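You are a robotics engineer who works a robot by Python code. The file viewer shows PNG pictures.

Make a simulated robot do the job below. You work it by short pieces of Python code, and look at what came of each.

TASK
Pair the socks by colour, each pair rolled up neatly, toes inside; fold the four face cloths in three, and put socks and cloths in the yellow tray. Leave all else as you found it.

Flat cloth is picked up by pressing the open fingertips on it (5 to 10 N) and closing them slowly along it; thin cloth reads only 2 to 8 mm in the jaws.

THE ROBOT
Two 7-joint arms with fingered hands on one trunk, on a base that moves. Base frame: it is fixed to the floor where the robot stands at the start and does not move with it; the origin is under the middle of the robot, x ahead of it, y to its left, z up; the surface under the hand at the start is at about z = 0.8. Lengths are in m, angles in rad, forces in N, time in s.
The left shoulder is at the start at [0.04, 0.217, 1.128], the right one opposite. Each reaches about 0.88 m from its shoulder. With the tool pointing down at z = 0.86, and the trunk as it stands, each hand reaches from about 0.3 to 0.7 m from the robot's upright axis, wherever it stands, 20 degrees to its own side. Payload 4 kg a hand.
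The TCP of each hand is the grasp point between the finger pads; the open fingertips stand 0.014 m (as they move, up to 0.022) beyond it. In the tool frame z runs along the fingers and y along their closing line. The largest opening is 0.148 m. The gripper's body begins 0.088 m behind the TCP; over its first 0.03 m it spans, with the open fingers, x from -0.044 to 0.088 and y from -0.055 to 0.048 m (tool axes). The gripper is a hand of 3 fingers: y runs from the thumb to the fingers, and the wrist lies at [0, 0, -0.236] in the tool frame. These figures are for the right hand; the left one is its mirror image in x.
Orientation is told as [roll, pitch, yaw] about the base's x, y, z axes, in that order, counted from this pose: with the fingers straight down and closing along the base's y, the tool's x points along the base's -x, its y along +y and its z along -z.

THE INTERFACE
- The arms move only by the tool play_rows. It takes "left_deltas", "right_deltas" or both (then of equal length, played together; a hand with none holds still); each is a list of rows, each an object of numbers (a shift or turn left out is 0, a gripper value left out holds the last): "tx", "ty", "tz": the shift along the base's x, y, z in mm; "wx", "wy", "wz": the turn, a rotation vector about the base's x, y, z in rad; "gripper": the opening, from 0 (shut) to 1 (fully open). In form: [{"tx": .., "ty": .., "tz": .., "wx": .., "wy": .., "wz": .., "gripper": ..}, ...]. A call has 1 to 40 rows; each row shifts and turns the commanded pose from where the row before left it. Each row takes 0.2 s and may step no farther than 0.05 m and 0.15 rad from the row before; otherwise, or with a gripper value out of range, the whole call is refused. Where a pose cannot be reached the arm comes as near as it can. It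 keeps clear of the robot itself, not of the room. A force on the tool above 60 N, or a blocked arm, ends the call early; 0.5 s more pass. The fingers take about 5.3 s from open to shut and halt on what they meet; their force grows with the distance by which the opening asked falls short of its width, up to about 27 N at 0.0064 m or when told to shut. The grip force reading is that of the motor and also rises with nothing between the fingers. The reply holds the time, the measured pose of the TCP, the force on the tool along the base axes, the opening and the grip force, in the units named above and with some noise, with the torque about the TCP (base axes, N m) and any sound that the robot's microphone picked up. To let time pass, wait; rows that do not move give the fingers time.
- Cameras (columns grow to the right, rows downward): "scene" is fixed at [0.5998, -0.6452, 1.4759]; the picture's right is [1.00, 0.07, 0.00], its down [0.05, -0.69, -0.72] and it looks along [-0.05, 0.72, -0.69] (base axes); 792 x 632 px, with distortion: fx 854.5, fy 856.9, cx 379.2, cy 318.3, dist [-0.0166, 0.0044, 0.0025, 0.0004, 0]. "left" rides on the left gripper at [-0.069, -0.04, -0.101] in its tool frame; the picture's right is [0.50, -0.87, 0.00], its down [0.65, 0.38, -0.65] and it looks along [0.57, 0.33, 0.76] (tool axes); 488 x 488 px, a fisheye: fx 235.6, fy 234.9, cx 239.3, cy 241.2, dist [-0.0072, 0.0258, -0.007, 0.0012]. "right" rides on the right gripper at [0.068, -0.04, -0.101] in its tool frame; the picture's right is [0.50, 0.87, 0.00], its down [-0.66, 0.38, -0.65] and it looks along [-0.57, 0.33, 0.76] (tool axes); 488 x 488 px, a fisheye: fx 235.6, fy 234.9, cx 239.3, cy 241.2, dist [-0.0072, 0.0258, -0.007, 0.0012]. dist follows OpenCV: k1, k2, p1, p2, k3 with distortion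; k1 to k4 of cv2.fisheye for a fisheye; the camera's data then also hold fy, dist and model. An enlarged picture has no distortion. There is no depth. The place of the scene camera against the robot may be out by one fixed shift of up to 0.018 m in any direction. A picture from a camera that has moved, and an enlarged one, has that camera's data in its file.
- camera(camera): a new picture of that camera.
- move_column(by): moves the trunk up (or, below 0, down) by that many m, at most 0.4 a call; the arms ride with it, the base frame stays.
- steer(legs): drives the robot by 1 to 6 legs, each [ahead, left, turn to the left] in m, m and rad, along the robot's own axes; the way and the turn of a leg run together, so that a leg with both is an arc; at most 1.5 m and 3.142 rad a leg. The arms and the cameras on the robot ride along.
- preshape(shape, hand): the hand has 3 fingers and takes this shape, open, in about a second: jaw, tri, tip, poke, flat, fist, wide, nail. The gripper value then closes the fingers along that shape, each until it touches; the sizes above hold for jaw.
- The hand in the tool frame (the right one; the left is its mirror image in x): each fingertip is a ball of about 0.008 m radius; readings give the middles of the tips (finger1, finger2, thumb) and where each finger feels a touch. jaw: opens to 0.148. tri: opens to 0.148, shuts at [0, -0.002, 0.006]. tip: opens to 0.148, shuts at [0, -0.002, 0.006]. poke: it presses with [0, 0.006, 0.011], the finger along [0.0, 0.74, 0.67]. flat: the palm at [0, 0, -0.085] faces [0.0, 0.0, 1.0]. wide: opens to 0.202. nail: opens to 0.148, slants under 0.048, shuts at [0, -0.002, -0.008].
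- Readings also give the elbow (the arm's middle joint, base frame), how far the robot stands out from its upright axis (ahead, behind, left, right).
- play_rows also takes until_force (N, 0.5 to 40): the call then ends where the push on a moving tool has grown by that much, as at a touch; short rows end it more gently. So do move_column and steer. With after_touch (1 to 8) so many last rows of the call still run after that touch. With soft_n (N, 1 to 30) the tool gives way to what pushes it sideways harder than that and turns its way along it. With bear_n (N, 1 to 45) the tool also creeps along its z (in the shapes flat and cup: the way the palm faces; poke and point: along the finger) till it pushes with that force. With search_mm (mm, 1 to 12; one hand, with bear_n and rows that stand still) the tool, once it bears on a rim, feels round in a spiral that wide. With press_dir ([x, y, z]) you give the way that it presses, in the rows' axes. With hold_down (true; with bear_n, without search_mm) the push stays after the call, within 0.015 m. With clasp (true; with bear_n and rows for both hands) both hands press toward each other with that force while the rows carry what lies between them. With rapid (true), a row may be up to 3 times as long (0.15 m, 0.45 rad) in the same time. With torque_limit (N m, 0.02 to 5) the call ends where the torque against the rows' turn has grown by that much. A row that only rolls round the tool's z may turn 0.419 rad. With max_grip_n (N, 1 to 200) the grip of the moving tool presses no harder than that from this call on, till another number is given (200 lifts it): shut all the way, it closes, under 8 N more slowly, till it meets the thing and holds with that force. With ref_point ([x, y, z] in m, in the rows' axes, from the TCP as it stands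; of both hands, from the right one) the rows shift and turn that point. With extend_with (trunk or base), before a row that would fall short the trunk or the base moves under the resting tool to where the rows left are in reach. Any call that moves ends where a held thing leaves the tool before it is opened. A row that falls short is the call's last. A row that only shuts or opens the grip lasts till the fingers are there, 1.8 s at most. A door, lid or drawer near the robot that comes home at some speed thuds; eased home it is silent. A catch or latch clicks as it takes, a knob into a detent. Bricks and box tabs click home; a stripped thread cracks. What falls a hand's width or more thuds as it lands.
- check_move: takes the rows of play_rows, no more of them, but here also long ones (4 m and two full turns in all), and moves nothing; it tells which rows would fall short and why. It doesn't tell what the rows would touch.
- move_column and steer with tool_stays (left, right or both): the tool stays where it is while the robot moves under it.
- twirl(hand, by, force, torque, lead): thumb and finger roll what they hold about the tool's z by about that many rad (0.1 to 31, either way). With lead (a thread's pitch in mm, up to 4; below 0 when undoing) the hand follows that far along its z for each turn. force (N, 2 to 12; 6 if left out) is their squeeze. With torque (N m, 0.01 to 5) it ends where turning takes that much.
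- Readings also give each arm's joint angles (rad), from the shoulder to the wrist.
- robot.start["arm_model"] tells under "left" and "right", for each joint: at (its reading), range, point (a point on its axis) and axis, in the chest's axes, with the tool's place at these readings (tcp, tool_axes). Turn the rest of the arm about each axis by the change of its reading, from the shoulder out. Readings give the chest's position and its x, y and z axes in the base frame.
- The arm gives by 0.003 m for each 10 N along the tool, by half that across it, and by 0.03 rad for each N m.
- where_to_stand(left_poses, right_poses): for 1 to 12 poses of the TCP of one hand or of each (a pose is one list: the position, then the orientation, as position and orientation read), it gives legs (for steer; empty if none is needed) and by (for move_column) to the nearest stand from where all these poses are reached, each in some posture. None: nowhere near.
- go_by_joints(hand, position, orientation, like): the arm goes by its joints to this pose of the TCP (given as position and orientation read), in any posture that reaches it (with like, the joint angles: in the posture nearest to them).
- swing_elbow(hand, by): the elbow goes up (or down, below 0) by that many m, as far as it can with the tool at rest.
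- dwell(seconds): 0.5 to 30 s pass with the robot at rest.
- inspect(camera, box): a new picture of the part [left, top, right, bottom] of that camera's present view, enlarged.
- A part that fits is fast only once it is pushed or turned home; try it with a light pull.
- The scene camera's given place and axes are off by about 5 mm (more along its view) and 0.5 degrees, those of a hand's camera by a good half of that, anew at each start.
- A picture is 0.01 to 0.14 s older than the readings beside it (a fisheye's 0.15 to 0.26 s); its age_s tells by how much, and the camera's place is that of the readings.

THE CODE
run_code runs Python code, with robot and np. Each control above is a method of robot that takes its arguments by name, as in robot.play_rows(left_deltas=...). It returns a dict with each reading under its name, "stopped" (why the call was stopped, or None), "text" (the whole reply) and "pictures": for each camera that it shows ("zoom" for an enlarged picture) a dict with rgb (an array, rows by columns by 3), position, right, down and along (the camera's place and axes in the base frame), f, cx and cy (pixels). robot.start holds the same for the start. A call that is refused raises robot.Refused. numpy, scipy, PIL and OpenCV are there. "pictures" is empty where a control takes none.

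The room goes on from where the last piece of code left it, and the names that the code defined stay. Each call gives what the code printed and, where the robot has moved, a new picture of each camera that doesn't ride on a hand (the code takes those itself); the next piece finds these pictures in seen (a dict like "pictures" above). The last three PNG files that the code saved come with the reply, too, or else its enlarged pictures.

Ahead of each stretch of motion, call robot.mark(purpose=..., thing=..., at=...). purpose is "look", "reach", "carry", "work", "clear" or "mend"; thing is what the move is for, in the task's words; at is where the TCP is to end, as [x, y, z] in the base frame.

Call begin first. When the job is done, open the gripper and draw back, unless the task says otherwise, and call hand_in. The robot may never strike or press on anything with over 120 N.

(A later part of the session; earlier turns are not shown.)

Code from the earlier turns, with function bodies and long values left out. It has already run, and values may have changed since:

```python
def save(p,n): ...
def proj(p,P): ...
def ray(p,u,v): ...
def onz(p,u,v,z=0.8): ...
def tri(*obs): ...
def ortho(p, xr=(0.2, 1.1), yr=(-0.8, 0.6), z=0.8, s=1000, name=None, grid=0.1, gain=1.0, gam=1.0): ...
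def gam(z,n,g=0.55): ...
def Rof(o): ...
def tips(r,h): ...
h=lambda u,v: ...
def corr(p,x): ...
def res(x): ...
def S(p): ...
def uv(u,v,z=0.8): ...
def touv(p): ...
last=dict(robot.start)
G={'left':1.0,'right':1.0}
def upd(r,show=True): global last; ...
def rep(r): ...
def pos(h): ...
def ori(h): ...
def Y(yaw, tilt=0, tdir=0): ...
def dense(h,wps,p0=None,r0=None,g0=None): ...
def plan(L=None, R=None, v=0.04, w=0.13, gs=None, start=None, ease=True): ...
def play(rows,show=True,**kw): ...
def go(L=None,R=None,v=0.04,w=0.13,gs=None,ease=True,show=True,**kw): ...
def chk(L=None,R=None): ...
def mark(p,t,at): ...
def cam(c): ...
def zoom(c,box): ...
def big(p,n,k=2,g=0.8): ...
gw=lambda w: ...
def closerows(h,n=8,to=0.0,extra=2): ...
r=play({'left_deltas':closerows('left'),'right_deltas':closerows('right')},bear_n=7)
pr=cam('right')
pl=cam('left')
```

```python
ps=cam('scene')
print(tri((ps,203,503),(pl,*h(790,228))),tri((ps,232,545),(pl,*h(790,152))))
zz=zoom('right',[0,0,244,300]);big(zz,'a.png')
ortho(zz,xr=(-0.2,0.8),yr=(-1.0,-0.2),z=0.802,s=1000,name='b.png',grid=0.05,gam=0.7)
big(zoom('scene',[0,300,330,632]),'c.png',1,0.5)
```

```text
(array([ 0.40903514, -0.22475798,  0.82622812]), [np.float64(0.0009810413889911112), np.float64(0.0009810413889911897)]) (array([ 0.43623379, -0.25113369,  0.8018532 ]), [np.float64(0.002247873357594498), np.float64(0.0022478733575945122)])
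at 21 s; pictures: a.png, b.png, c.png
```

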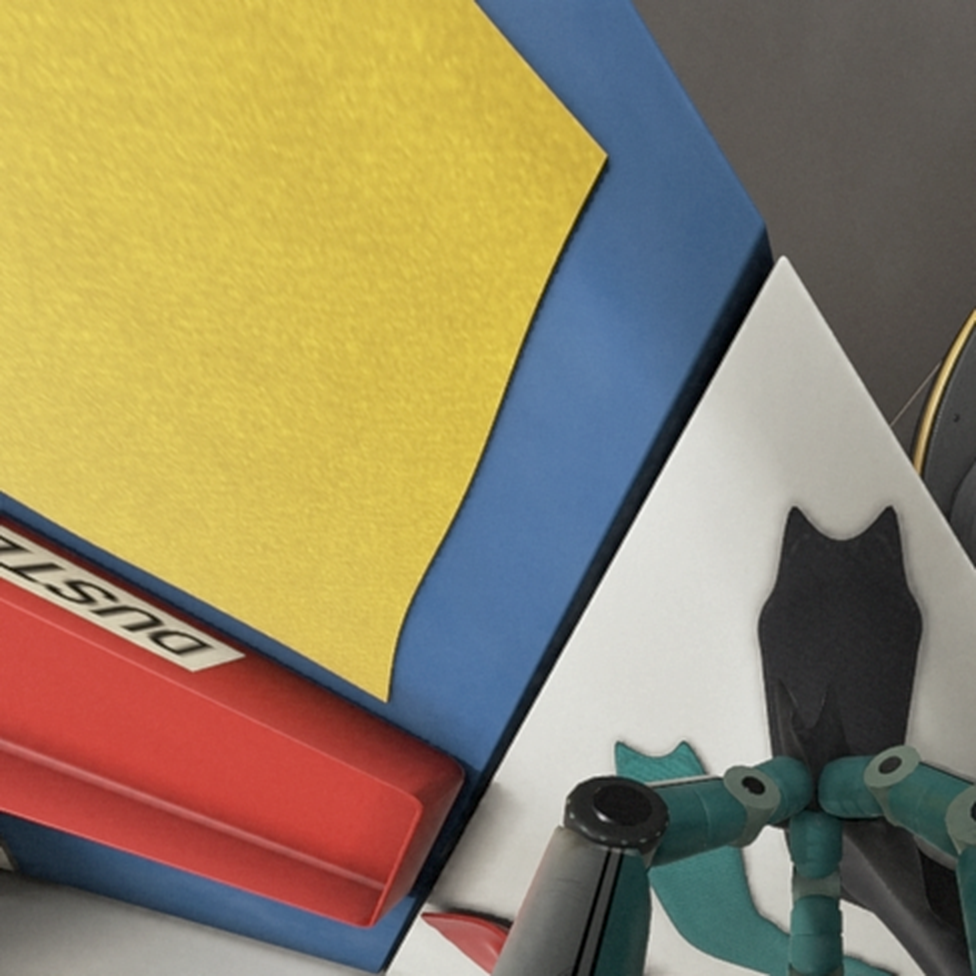

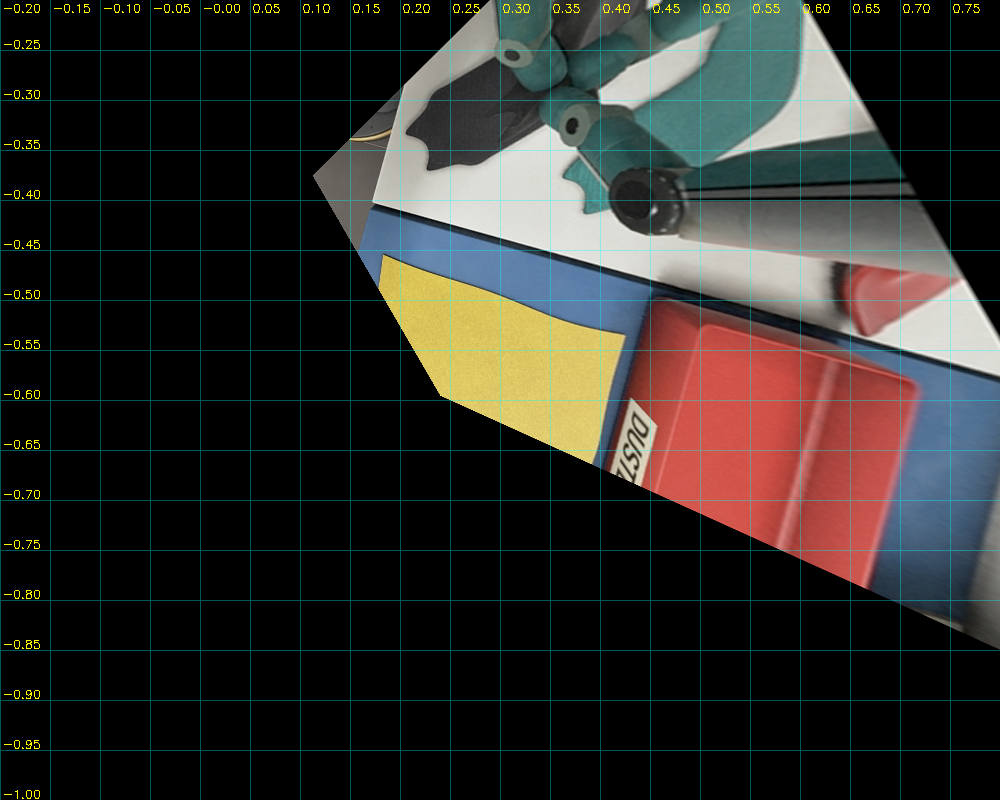

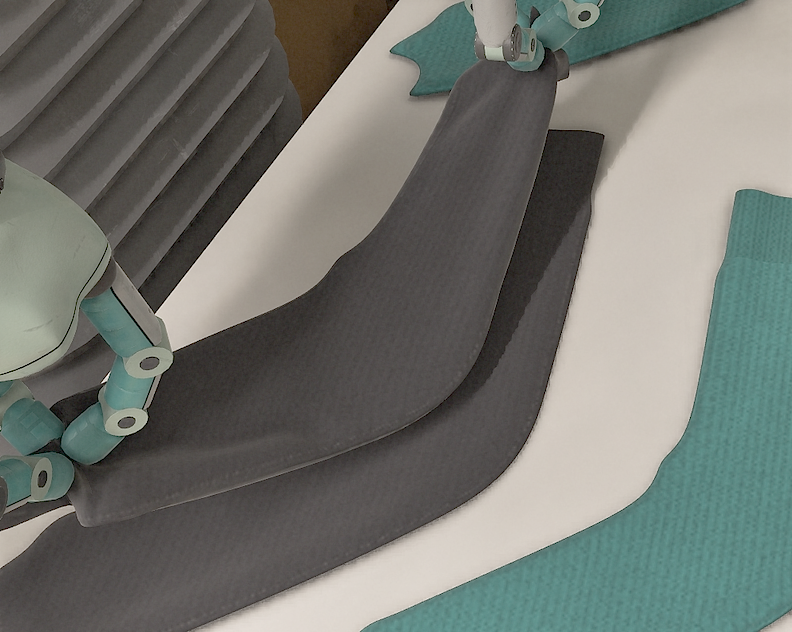

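```python
mark('carry','black sock',[0.409,-0.076,0.826])
go(L=[([0.456,-0.100,0.905],),([0.440,-0.092,0.865],),([0.409,-0.076,0.826],)],R=[([0.311,-0.345,0.905],),([0.295,-0.337,0.865],),([0.264,-0.325,0.826],)],v=0.018)
ps=cam('scene');pl=cam('left');pr=cam('right')
big(zoom('scene',[0,300,330,632]),'a.png',1,0.5);big(pl,'b.png',g=0.6);big(pr,'c.png',g=0.6)
```

```text
t=23.3 stop=None
 l p=[0.4089, -0.0757, 0.8259] o=[0.0, 0.0, -0.03] F=[0.5, -0.3, 0.8] w=0.0160 gf=27.0
 r p=[0.2643, -0.3247, 0.826] o=[-0.0, -0.0, 0.0] F=[0.8, 0.1, -0.2] w=0.0186 gf=27.0 | left joints allow a turn about the tool's z of: [2.967, -3.665] ; right joints allow a turn about the tool's z of: [1.396, -5.411]
at 23 s; pictures: scene, a.png, b.png, c.png
```

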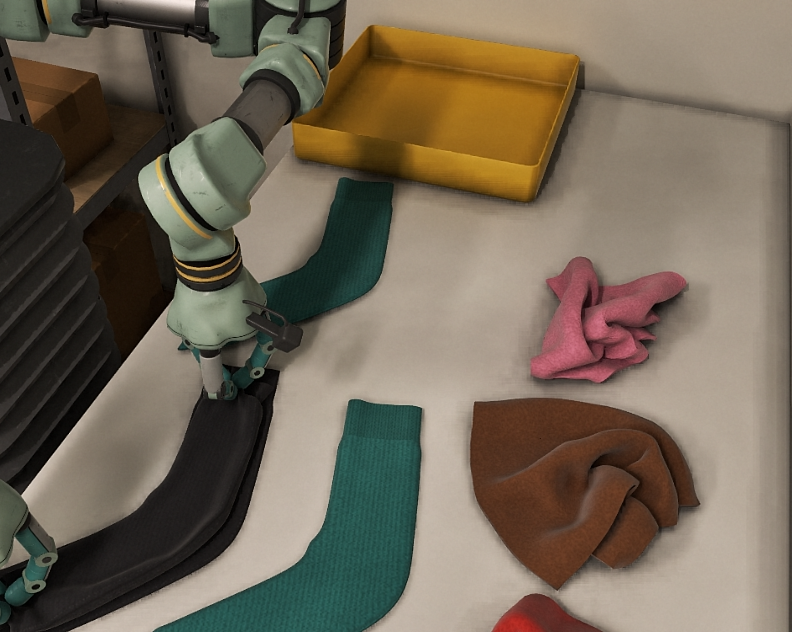

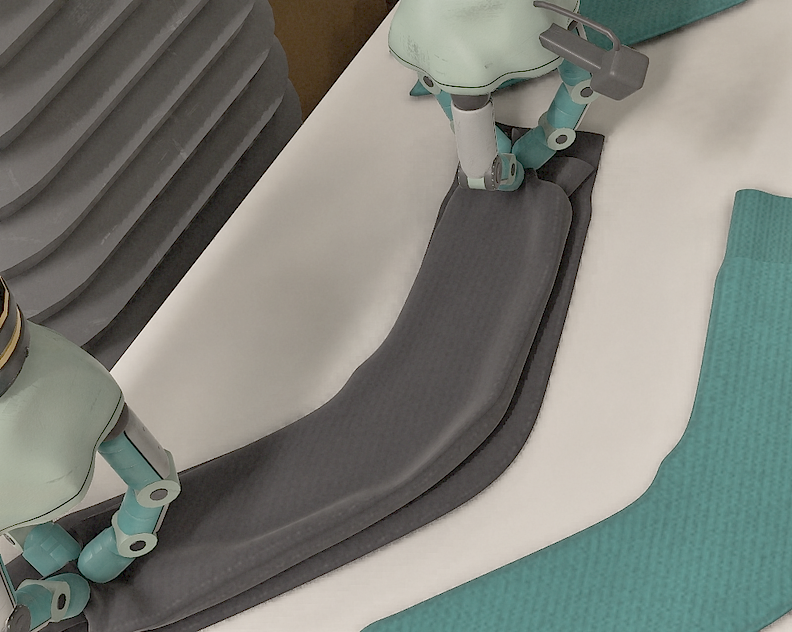

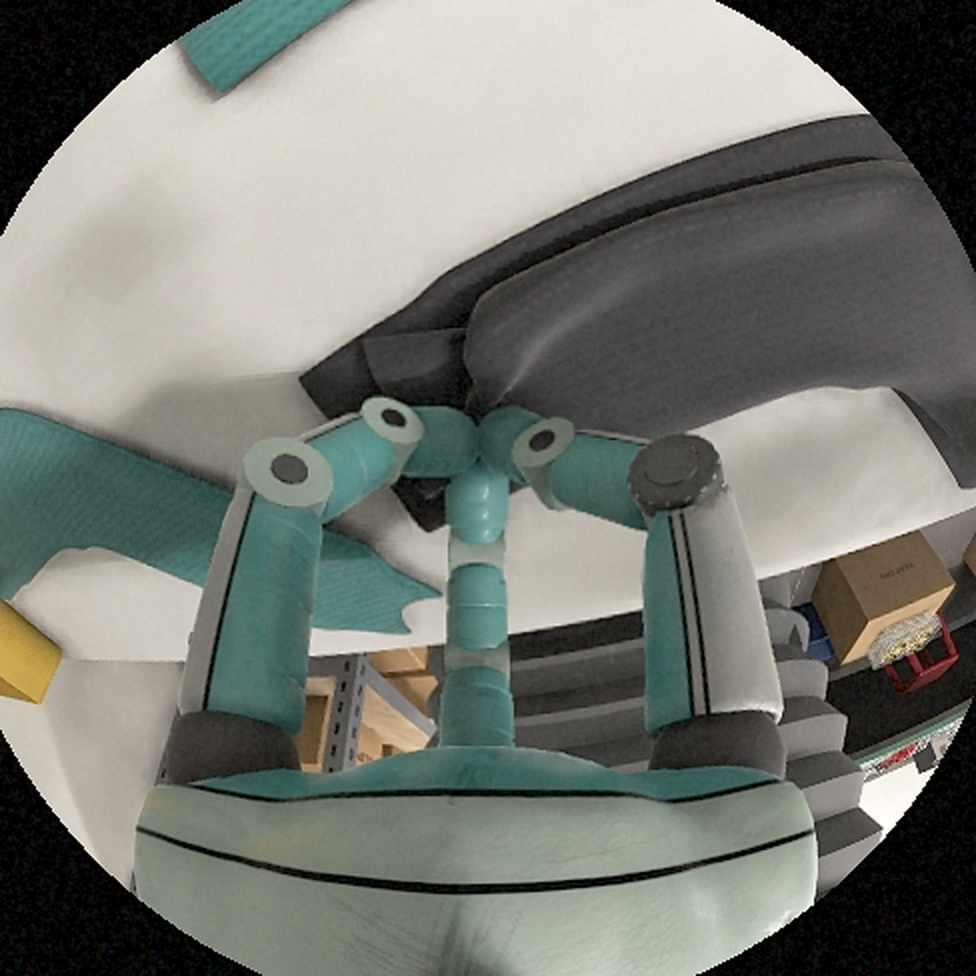

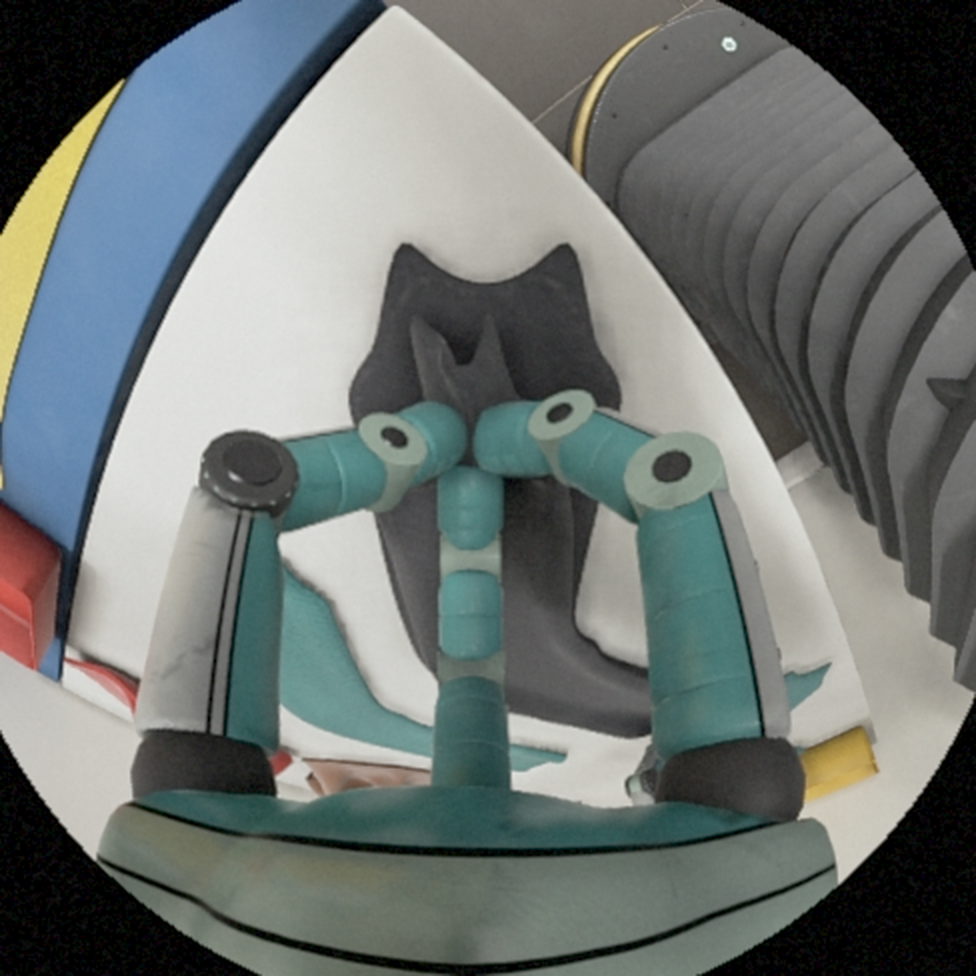

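```python
mark('clear','black sock',[0.409,-0.076,0.87])
play({'left_deltas':[dict(gripper=gw(0.038))]+[{}]*2,'right_deltas':[dict(gripper=gw(0.038))]+[{}]*2})
mark('reach','teal sock',[0.565,-0.11,0.818])
go(L=[([0.412,-0.077,0.865],),([0.49,-0.095,0.895],),([0.565,-0.108,0.86],)],R=[([0.267,-0.326,0.865],),([0.34,-0.35,0.895],),([0.410,-0.374,0.86],)],v=0.03)
ps=cam('scene');pl=cam('left');pr=cam('right')
big(zoom('scene',[0,300,330,632]),'a.png',1,0.5);big(pl,'b.png',g=0.6);big(pr,'c.png',g=0.6)
```

```text
t=24.6 stop=None
 l p=[0.4087, -0.0759, 0.8257] o=[0.0, 0.0, -0.03] F=[0.3, -0.4, 0.5] w=0.0375 gf=0.1
 r p=[0.2643, -0.3245, 0.8261] o=[-0.0, -0.0, 0.0] F=[0.7, -0.1, -0.1] w=0.0381 gf=0.0 | left joints allow a turn about the tool's z of: [2.967, -3.665] ; right joints allow a turn about the tool's z of: [1.396, -5.411]
t=27.0 stop=None
 l p=[0.5652, -0.1075, 0.8599] o=[0.0, 0.0, -0.03] F=[0.5, 0.1, 1.0] w=0.0375 gf=0.1
 r p=[0.4098, -0.374, 0.8597] o=[0.0, 0.0, 0.0] F=[-0.5, -0.9, 0.2] w=0.0381 gf=0.0 | left joints allow a turn about the tool's z of: [2.094, -4.189] ; right joints allow a turn about the tool's z of: [1.745, -4.887]
at 27 s; pictures: scene, a.png, b.png, c.png
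```

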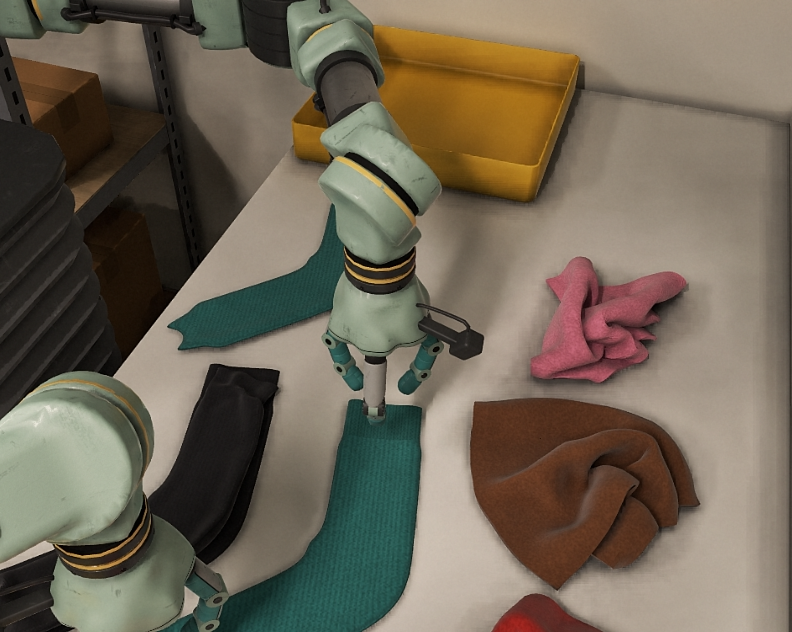

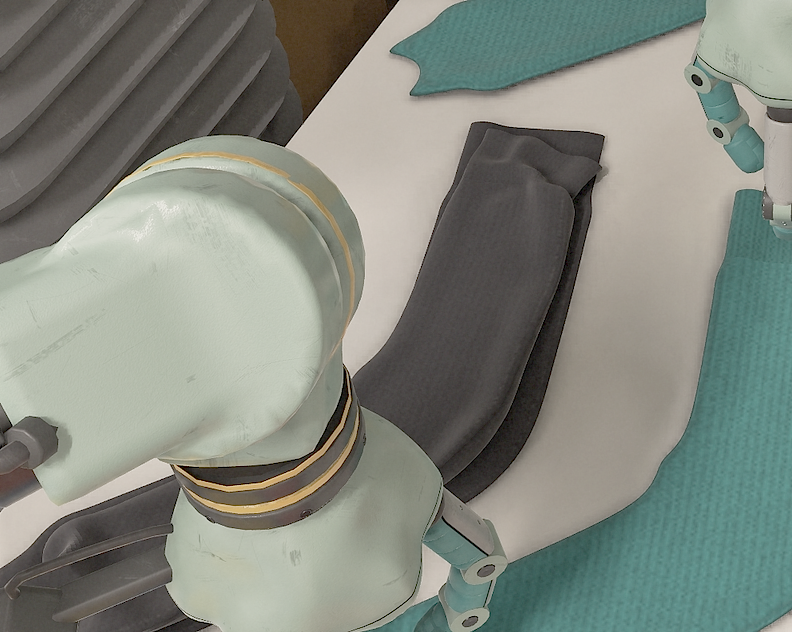

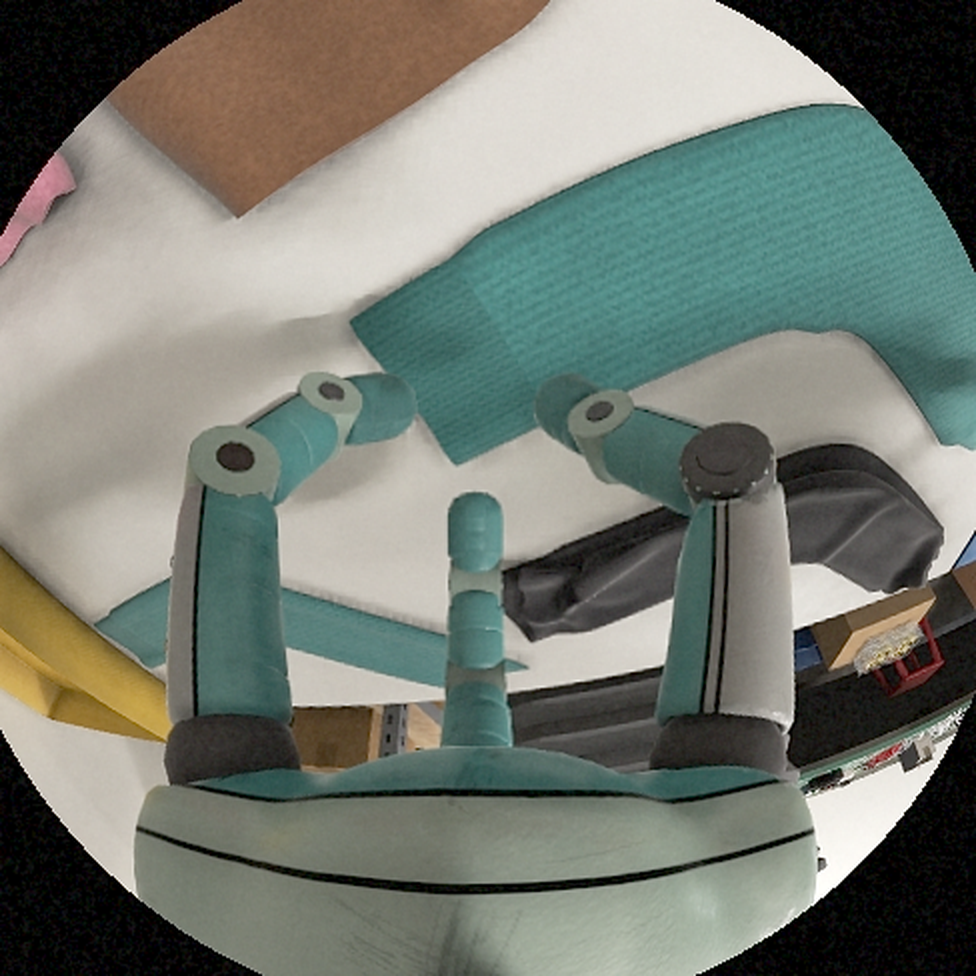

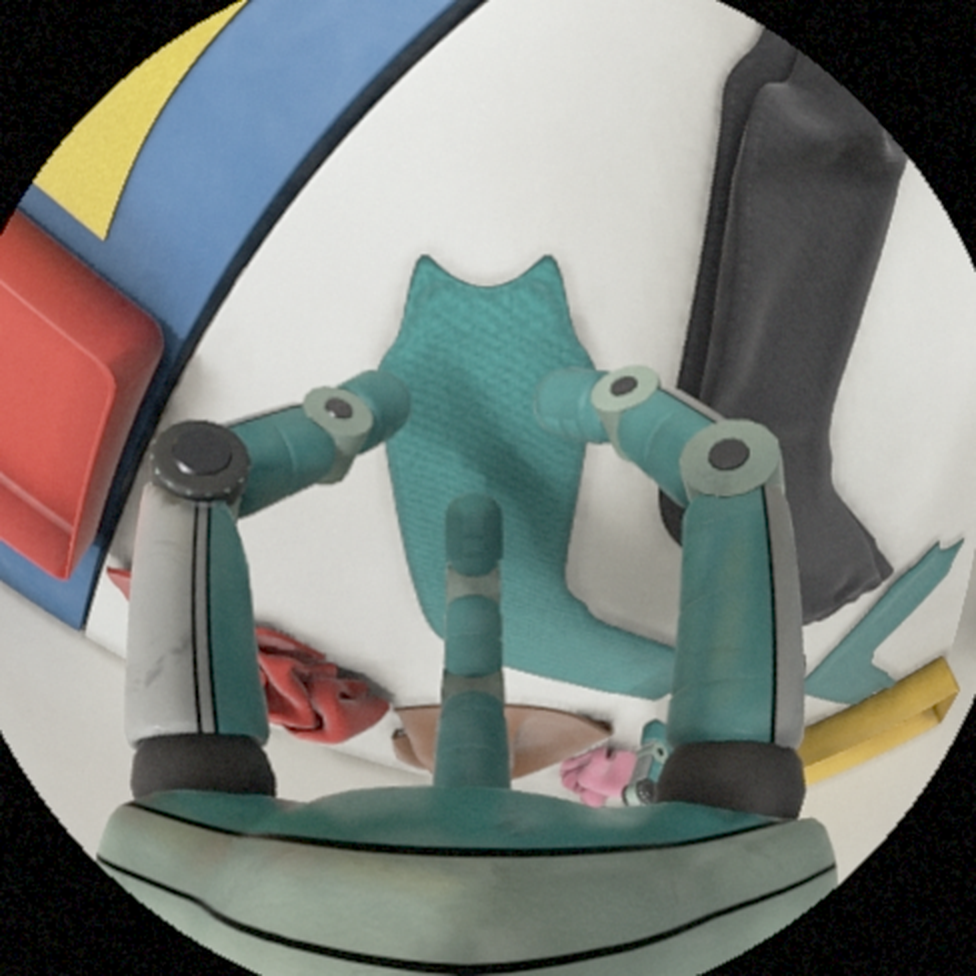

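```python
big(zoom('left',[380,250,488,400]),'a.png');big(zoom('right',[110,290,210,390]),'b.png');big(zoom('right',[0,60,140,340]),'c.png')
```

```text
at 27 s; pictures: a.png, b.png, c.png
```

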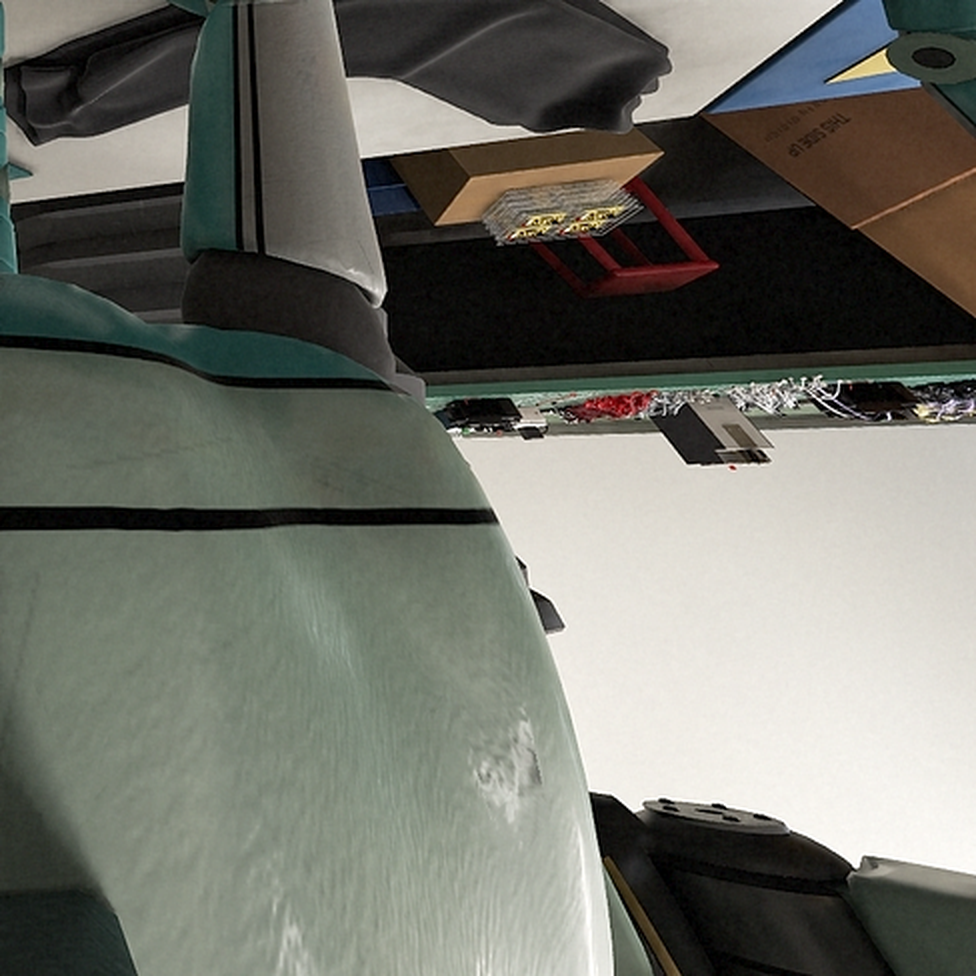

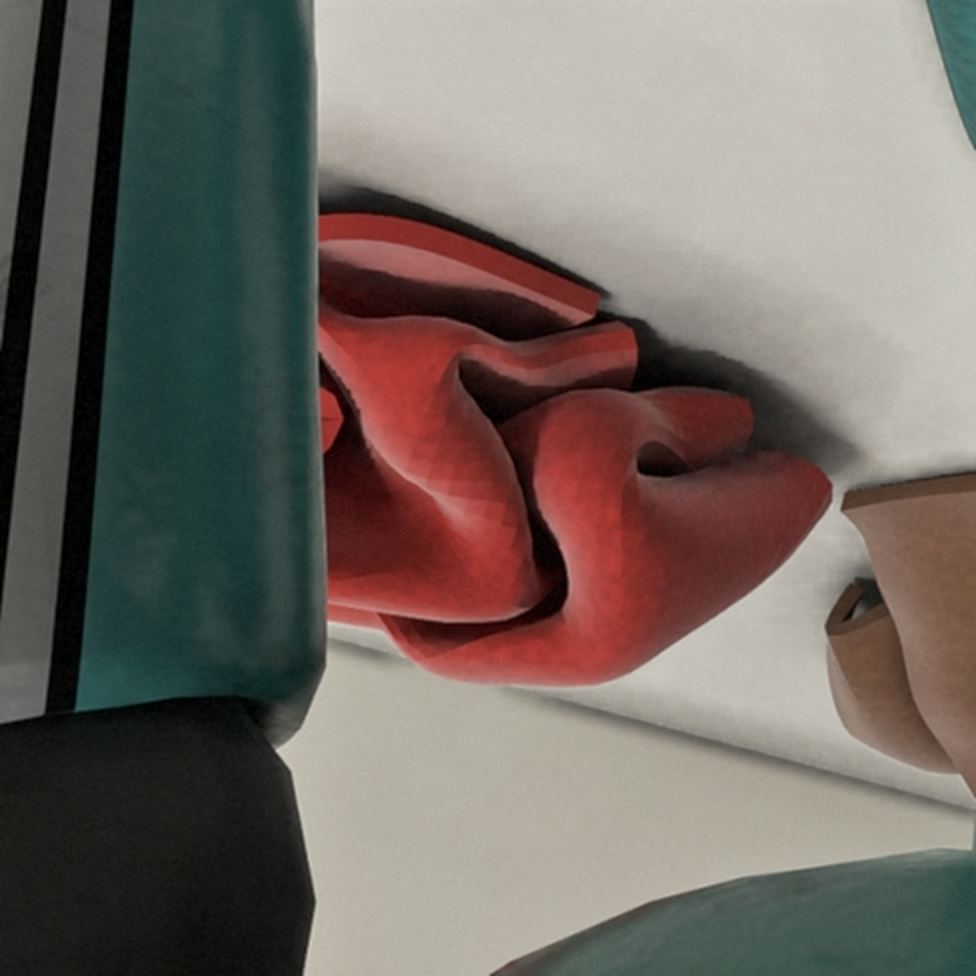

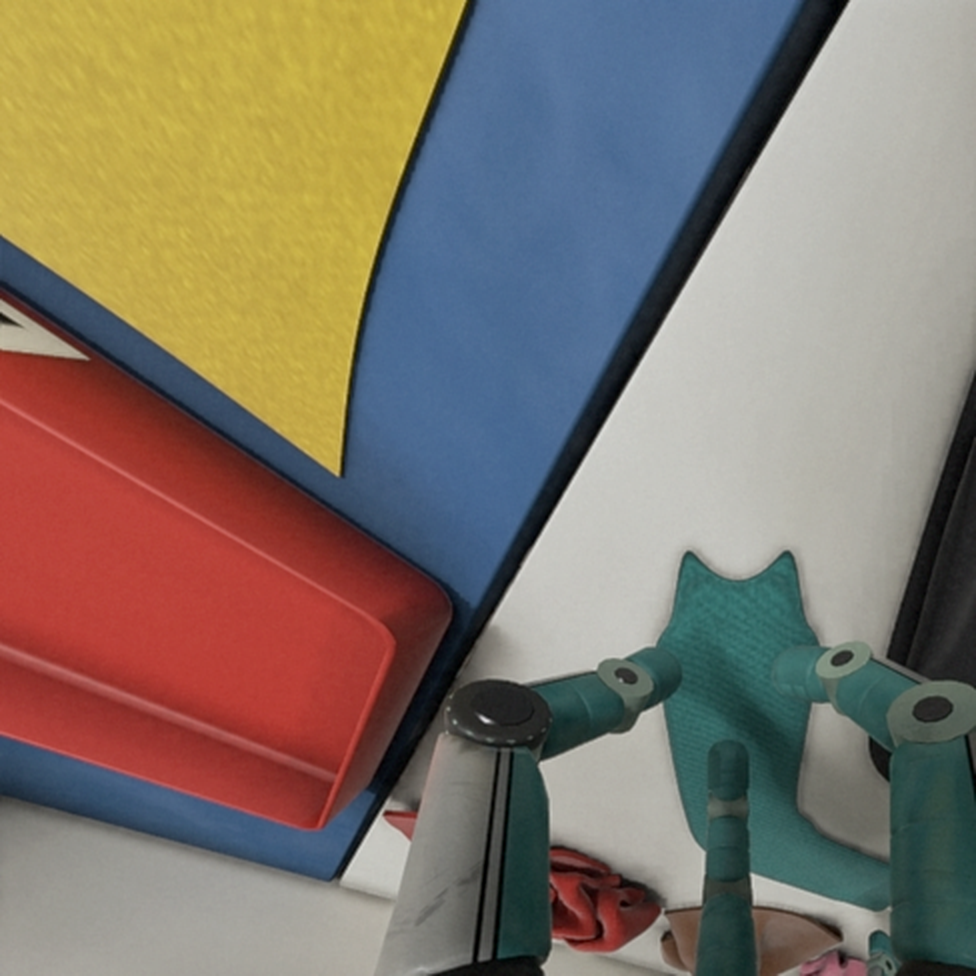

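```python
mark('reach','teal sock',[0.565,-0.108,0.816])
go(L=[([0.565,-0.108,0.824],None,gw(0.032))],R=[([0.411,-0.373,0.824],None,gw(0.032))],v=0.015,show=False)
play({'left_deltas':[dict(tz=-3)]*5,'right_deltas':[dict(tz=-3)]*5},until_force=4)
def pinch(hs,n=7,bear=7,drift=None,pre=3,**kw):
    rows={}
    for h in hs:
        cr=closerows(h,n,extra=0)
        if drift and h in drift:
            for row in cr: row.update(tx=drift[h][0]*1000/n,ty=drift[h][1]*1000/n)
        rows[h+'_deltas']=[{}]*pre+cr+[{}]*2
    return play(rows,bear_n=bear,**kw)
pinch(['left','right'],drift={'left':(0,-0.007),'right':(0.007,0.004)})
print(last['left_fingertips'],last['right_fingertips'])
big(cam('left'),'a.png',g=0.6);big(cam('right'),'b.png',g=0.6)
```

```text
t=29.6 stop=stopped in row 5 (left hand): the force on the tool changed by as much as was asked; the commanded pose now lies on the row's line, as far along as the tool got
 l p=[0.565, -0.1084, 0.8167] o=[0.0, -0.0, -0.03] F=[0.2, 0.1, 2.7] w=0.0325 gf=0.0
 r p=[0.4113, -0.3733, 0.8168] o=[-0.0, -0.0, 0.0] F=[0.8, -1.5, 2.4] w=0.0309 gf=0.0 | left joints allow a turn about the tool's z of: [2.094, -4.189] ; right joints allow a turn about the tool's z of: [1.745, -4.887] ; stopped in row 5 (left hand): the force on the tool changed by as much as was asked; the commanded pose now lies on the row's line, as far along as the tool got
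t=32.7 stop=None
 l p=[0.5651, -0.1141, 0.8121] o=[0.0, -0.0, -0.03] F=[-0.9, 3.8, 8.2] w=0.0197 gf=27.2
 r p=[0.4173, -0.369, 0.8128] o=[-0.0, 0.0, 0.0] F=[-3.8, -3.4, 6.4] w=0.0195 gf=26.6 | left joints allow a turn about the tool's z of: [2.094, -4.189] ; right joints allow a turn about the tool's z of: [1.745, -4.887]
[[-0.0074, 0.0032, 0.0006], [0.008, 0.005, 0.0014], [-0.0006, -0.009, 0.0021]] [[0.0083, 0.0028, 0.0015], [-0.0073, 0.003, 0.0014], [0.0, -0.0099, 0.0017]]
at 33 s; pictures: scene, a.png, b.png
```

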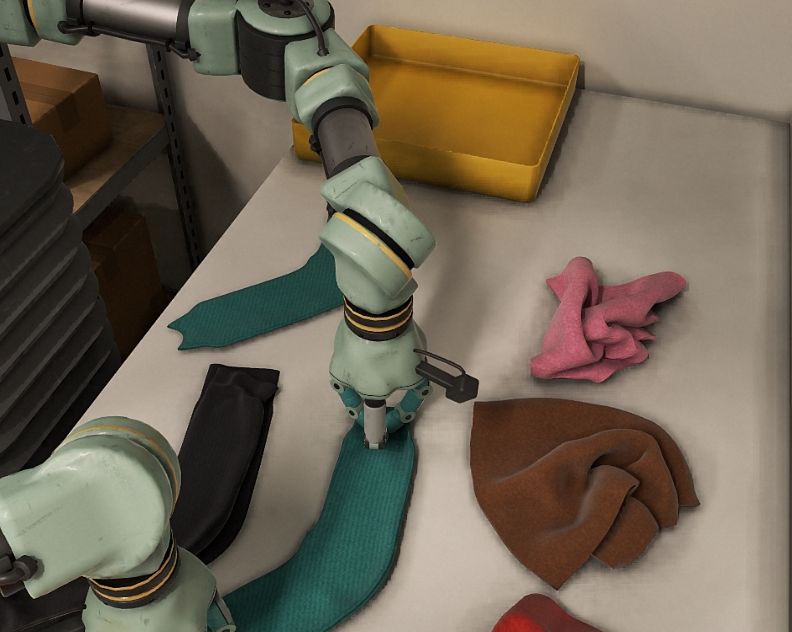

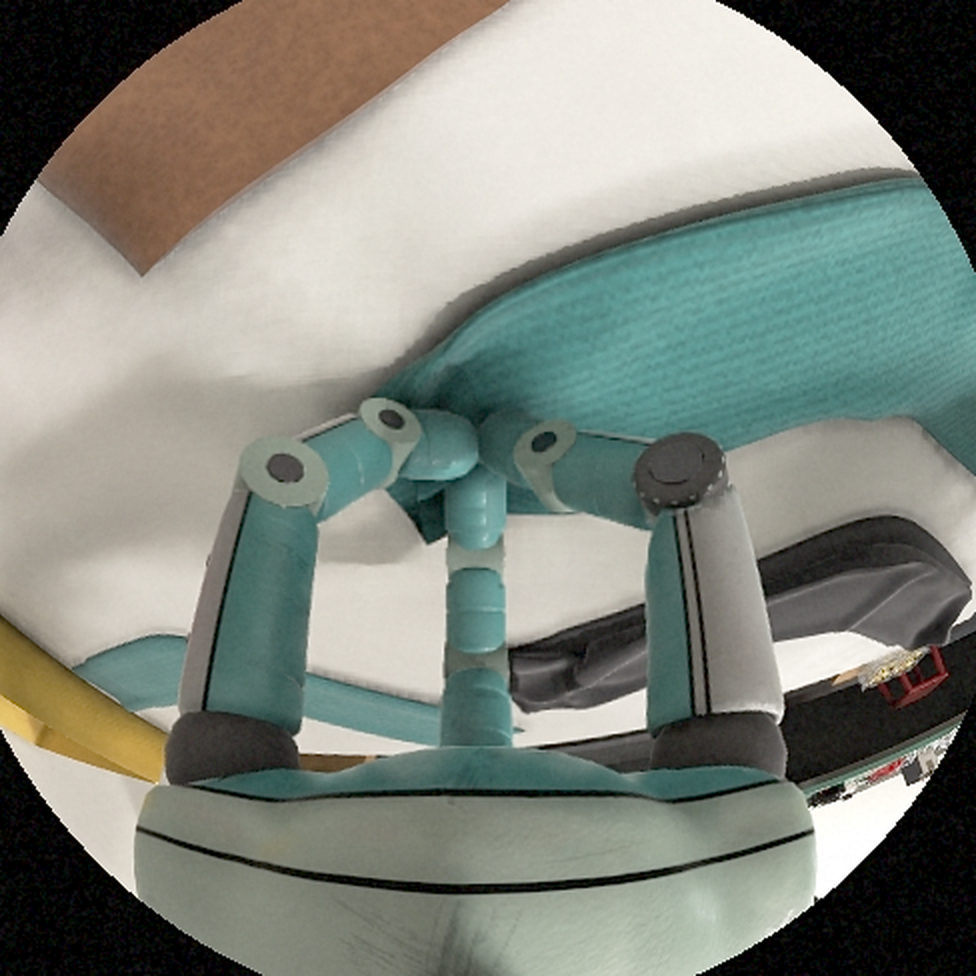

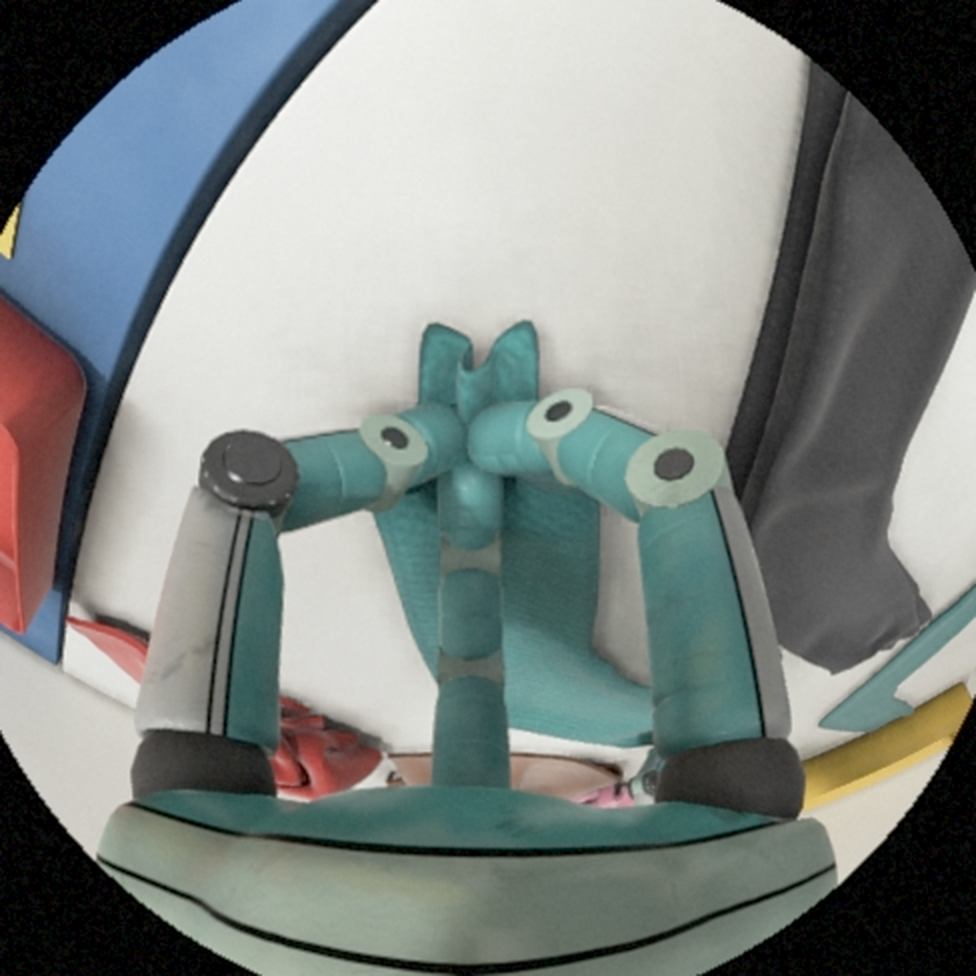

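```python
mark('carry','teal sock',[0.515,0.284,0.826])
fl=np.array([0.515,0.284,0.826]);fr=np.array([0.371,0.036,0.826]);o=np.array([0.056,-0.031,0])
go(L=[([0.563,-0.116,0.86],),([0.567,-0.03,0.935],),(fl+o+[0,-0.04,0.105],),(fl+o+[0,0,0.075],),(fl+0.65*o+[0,0,0.038],),(fl,)],
   R=[([0.419,-0.366,0.86],),([0.423,-0.278,0.935],),(fr+o+[0,-0.04,0.105],),(fr+o+[0,0,0.075],),(fr+0.65*o+[0,0,0.038],),(fr,)],v=[0.015,0.03,0.04,0.02,0.018,0.018])
ps=cam('scene');pl=cam('left');pr=cam('right')
big(zoom('scene',[140,130,450,380]),'a.png',1,0.6);big(pl,'b.png',g=0.6);big(pr,'c.png',g=0.6)
```

```text
t=38.6 stop=None
 l p=[0.5154, 0.2835, 0.8224] o=[0.0, -0.0, -0.03] F=[0.2, -0.6, 0.6] w=0.0181 gf=26.7
 r p=[0.3722, 0.0371, 0.8238] o=[0.0, 0.0, 0.0] F=[0.1, 0.2, 0.4] w=0.0192 gf=26.2 | left joints allow a turn about the tool's z of: [1.92, -4.712] ; right joints allow a turn about the tool's z of: [0.698, -5.76]
at 39 s; pictures: scene, a.png, b.png, c.png
```

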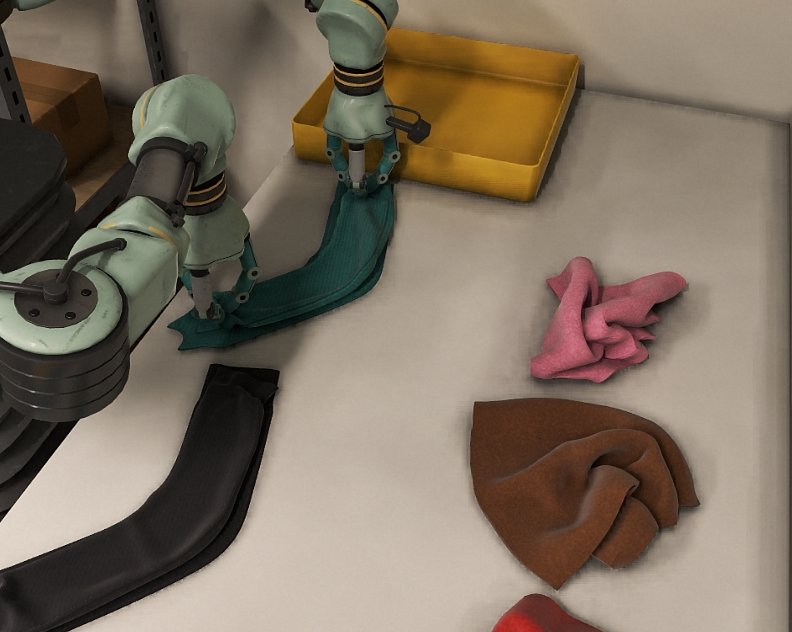

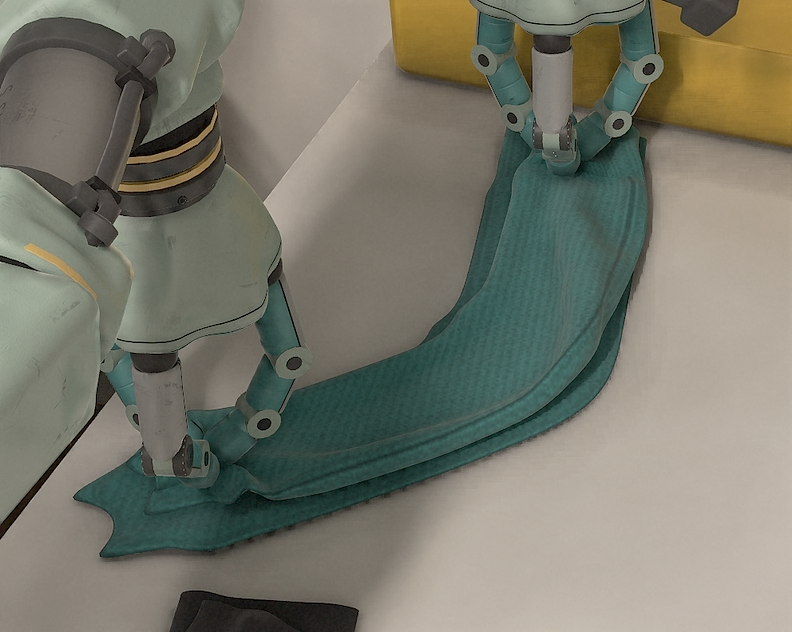

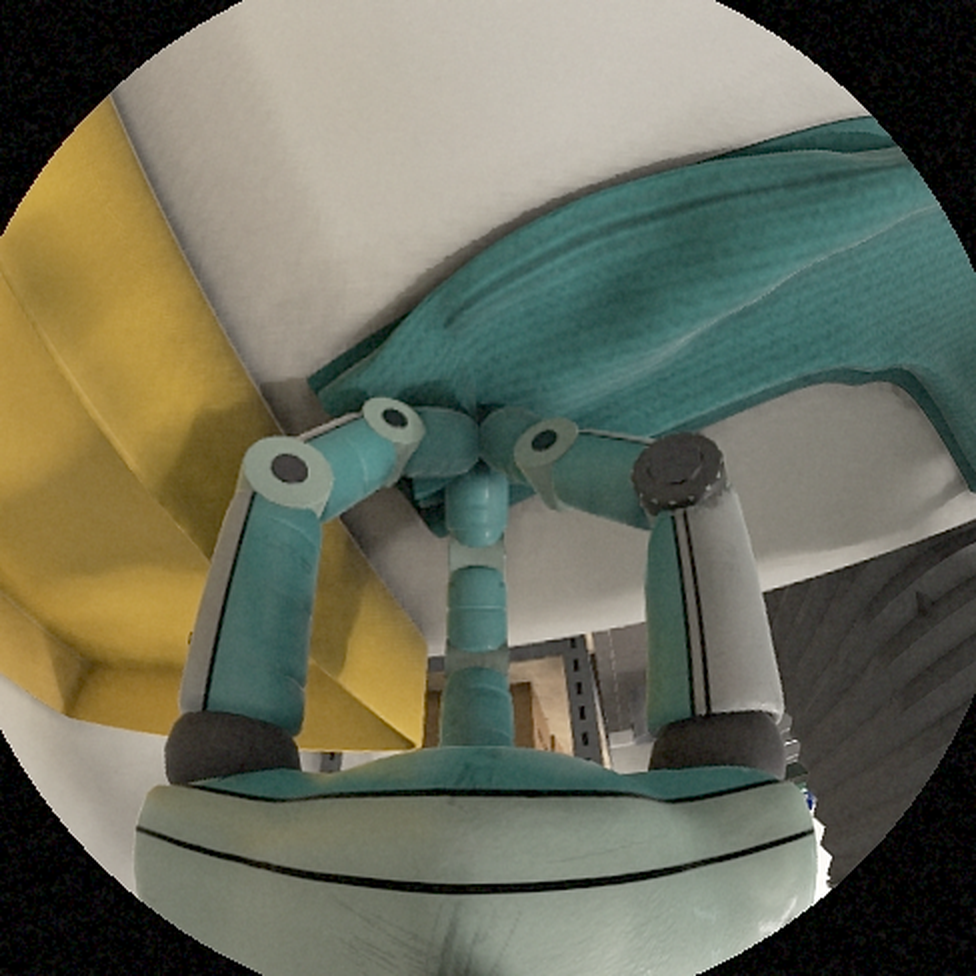

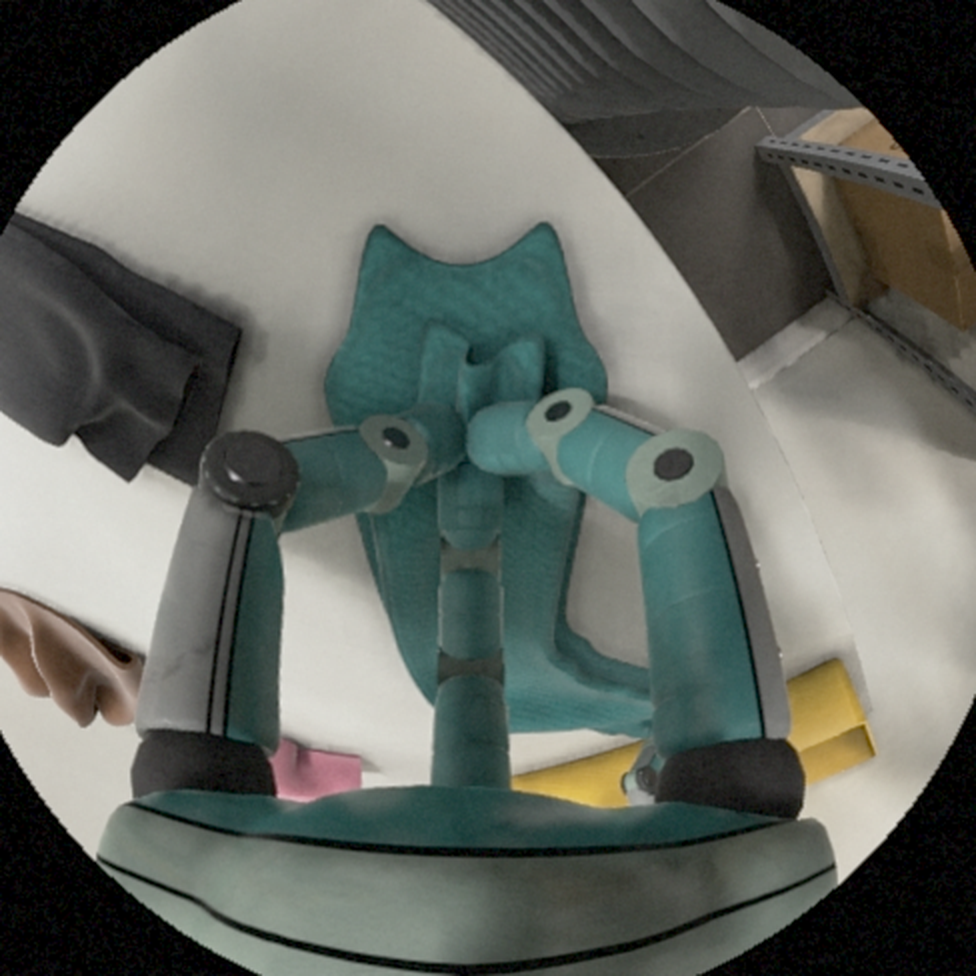

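```python
mark('carry','teal sock',[0.360,0.030,0.824])
go(R=[([0.360,0.030,0.8235],)],v=0.006,ease=False,show=False)
mark('clear','teal sock',[0.36,0.03,0.87])
play({'left_deltas':[dict(gripper=gw(0.036))]+[{}]*2,'right_deltas':[dict(gripper=gw(0.036))]+[{}]*2},show=False)
go(L=[([0.513,0.282,0.865],),([0.47,0.22,0.93],Y(40)),([0.40,0.12,0.94],Y(85))],R=[([0.36,0.03,0.865],),([0.39,-0.09,0.93],),([0.44,-0.26,0.96],)],v=0.035)
ps=cam('scene');pl=cam('left');pr=cam('right')
big(zoom('scene',[140,130,450,380]),'a.png',1,0.6);big(pl,'b.png',g=0.6)
ortho(zoom('scene',[140,130,450,380]),xr=(0.25,0.6),yr=(-0.08,0.36),z=0.806,s=2200,name='c.png',grid=0.05,gam=0.6)
```

```text
t=45.0 stop=None
 l p=[0.3996, 0.1195, 0.9408] o=[0.0, -0.0, 1.48] F=[0.1, 0.5, 0.0] w=0.0363 gf=0.0
 r p=[0.44, -0.2602, 0.9604] o=[0.0, 0.0, 0.0] F=[0.3, -0.4, 0.4] w=0.0368 gf=0.0 | left joints allow a turn about the tool's z of: [4.014, -2.618] ; right joints allow a turn about the tool's z of: [1.571, -4.887]
at 45 s; pictures: scene, a.png, b.png, c.png
```

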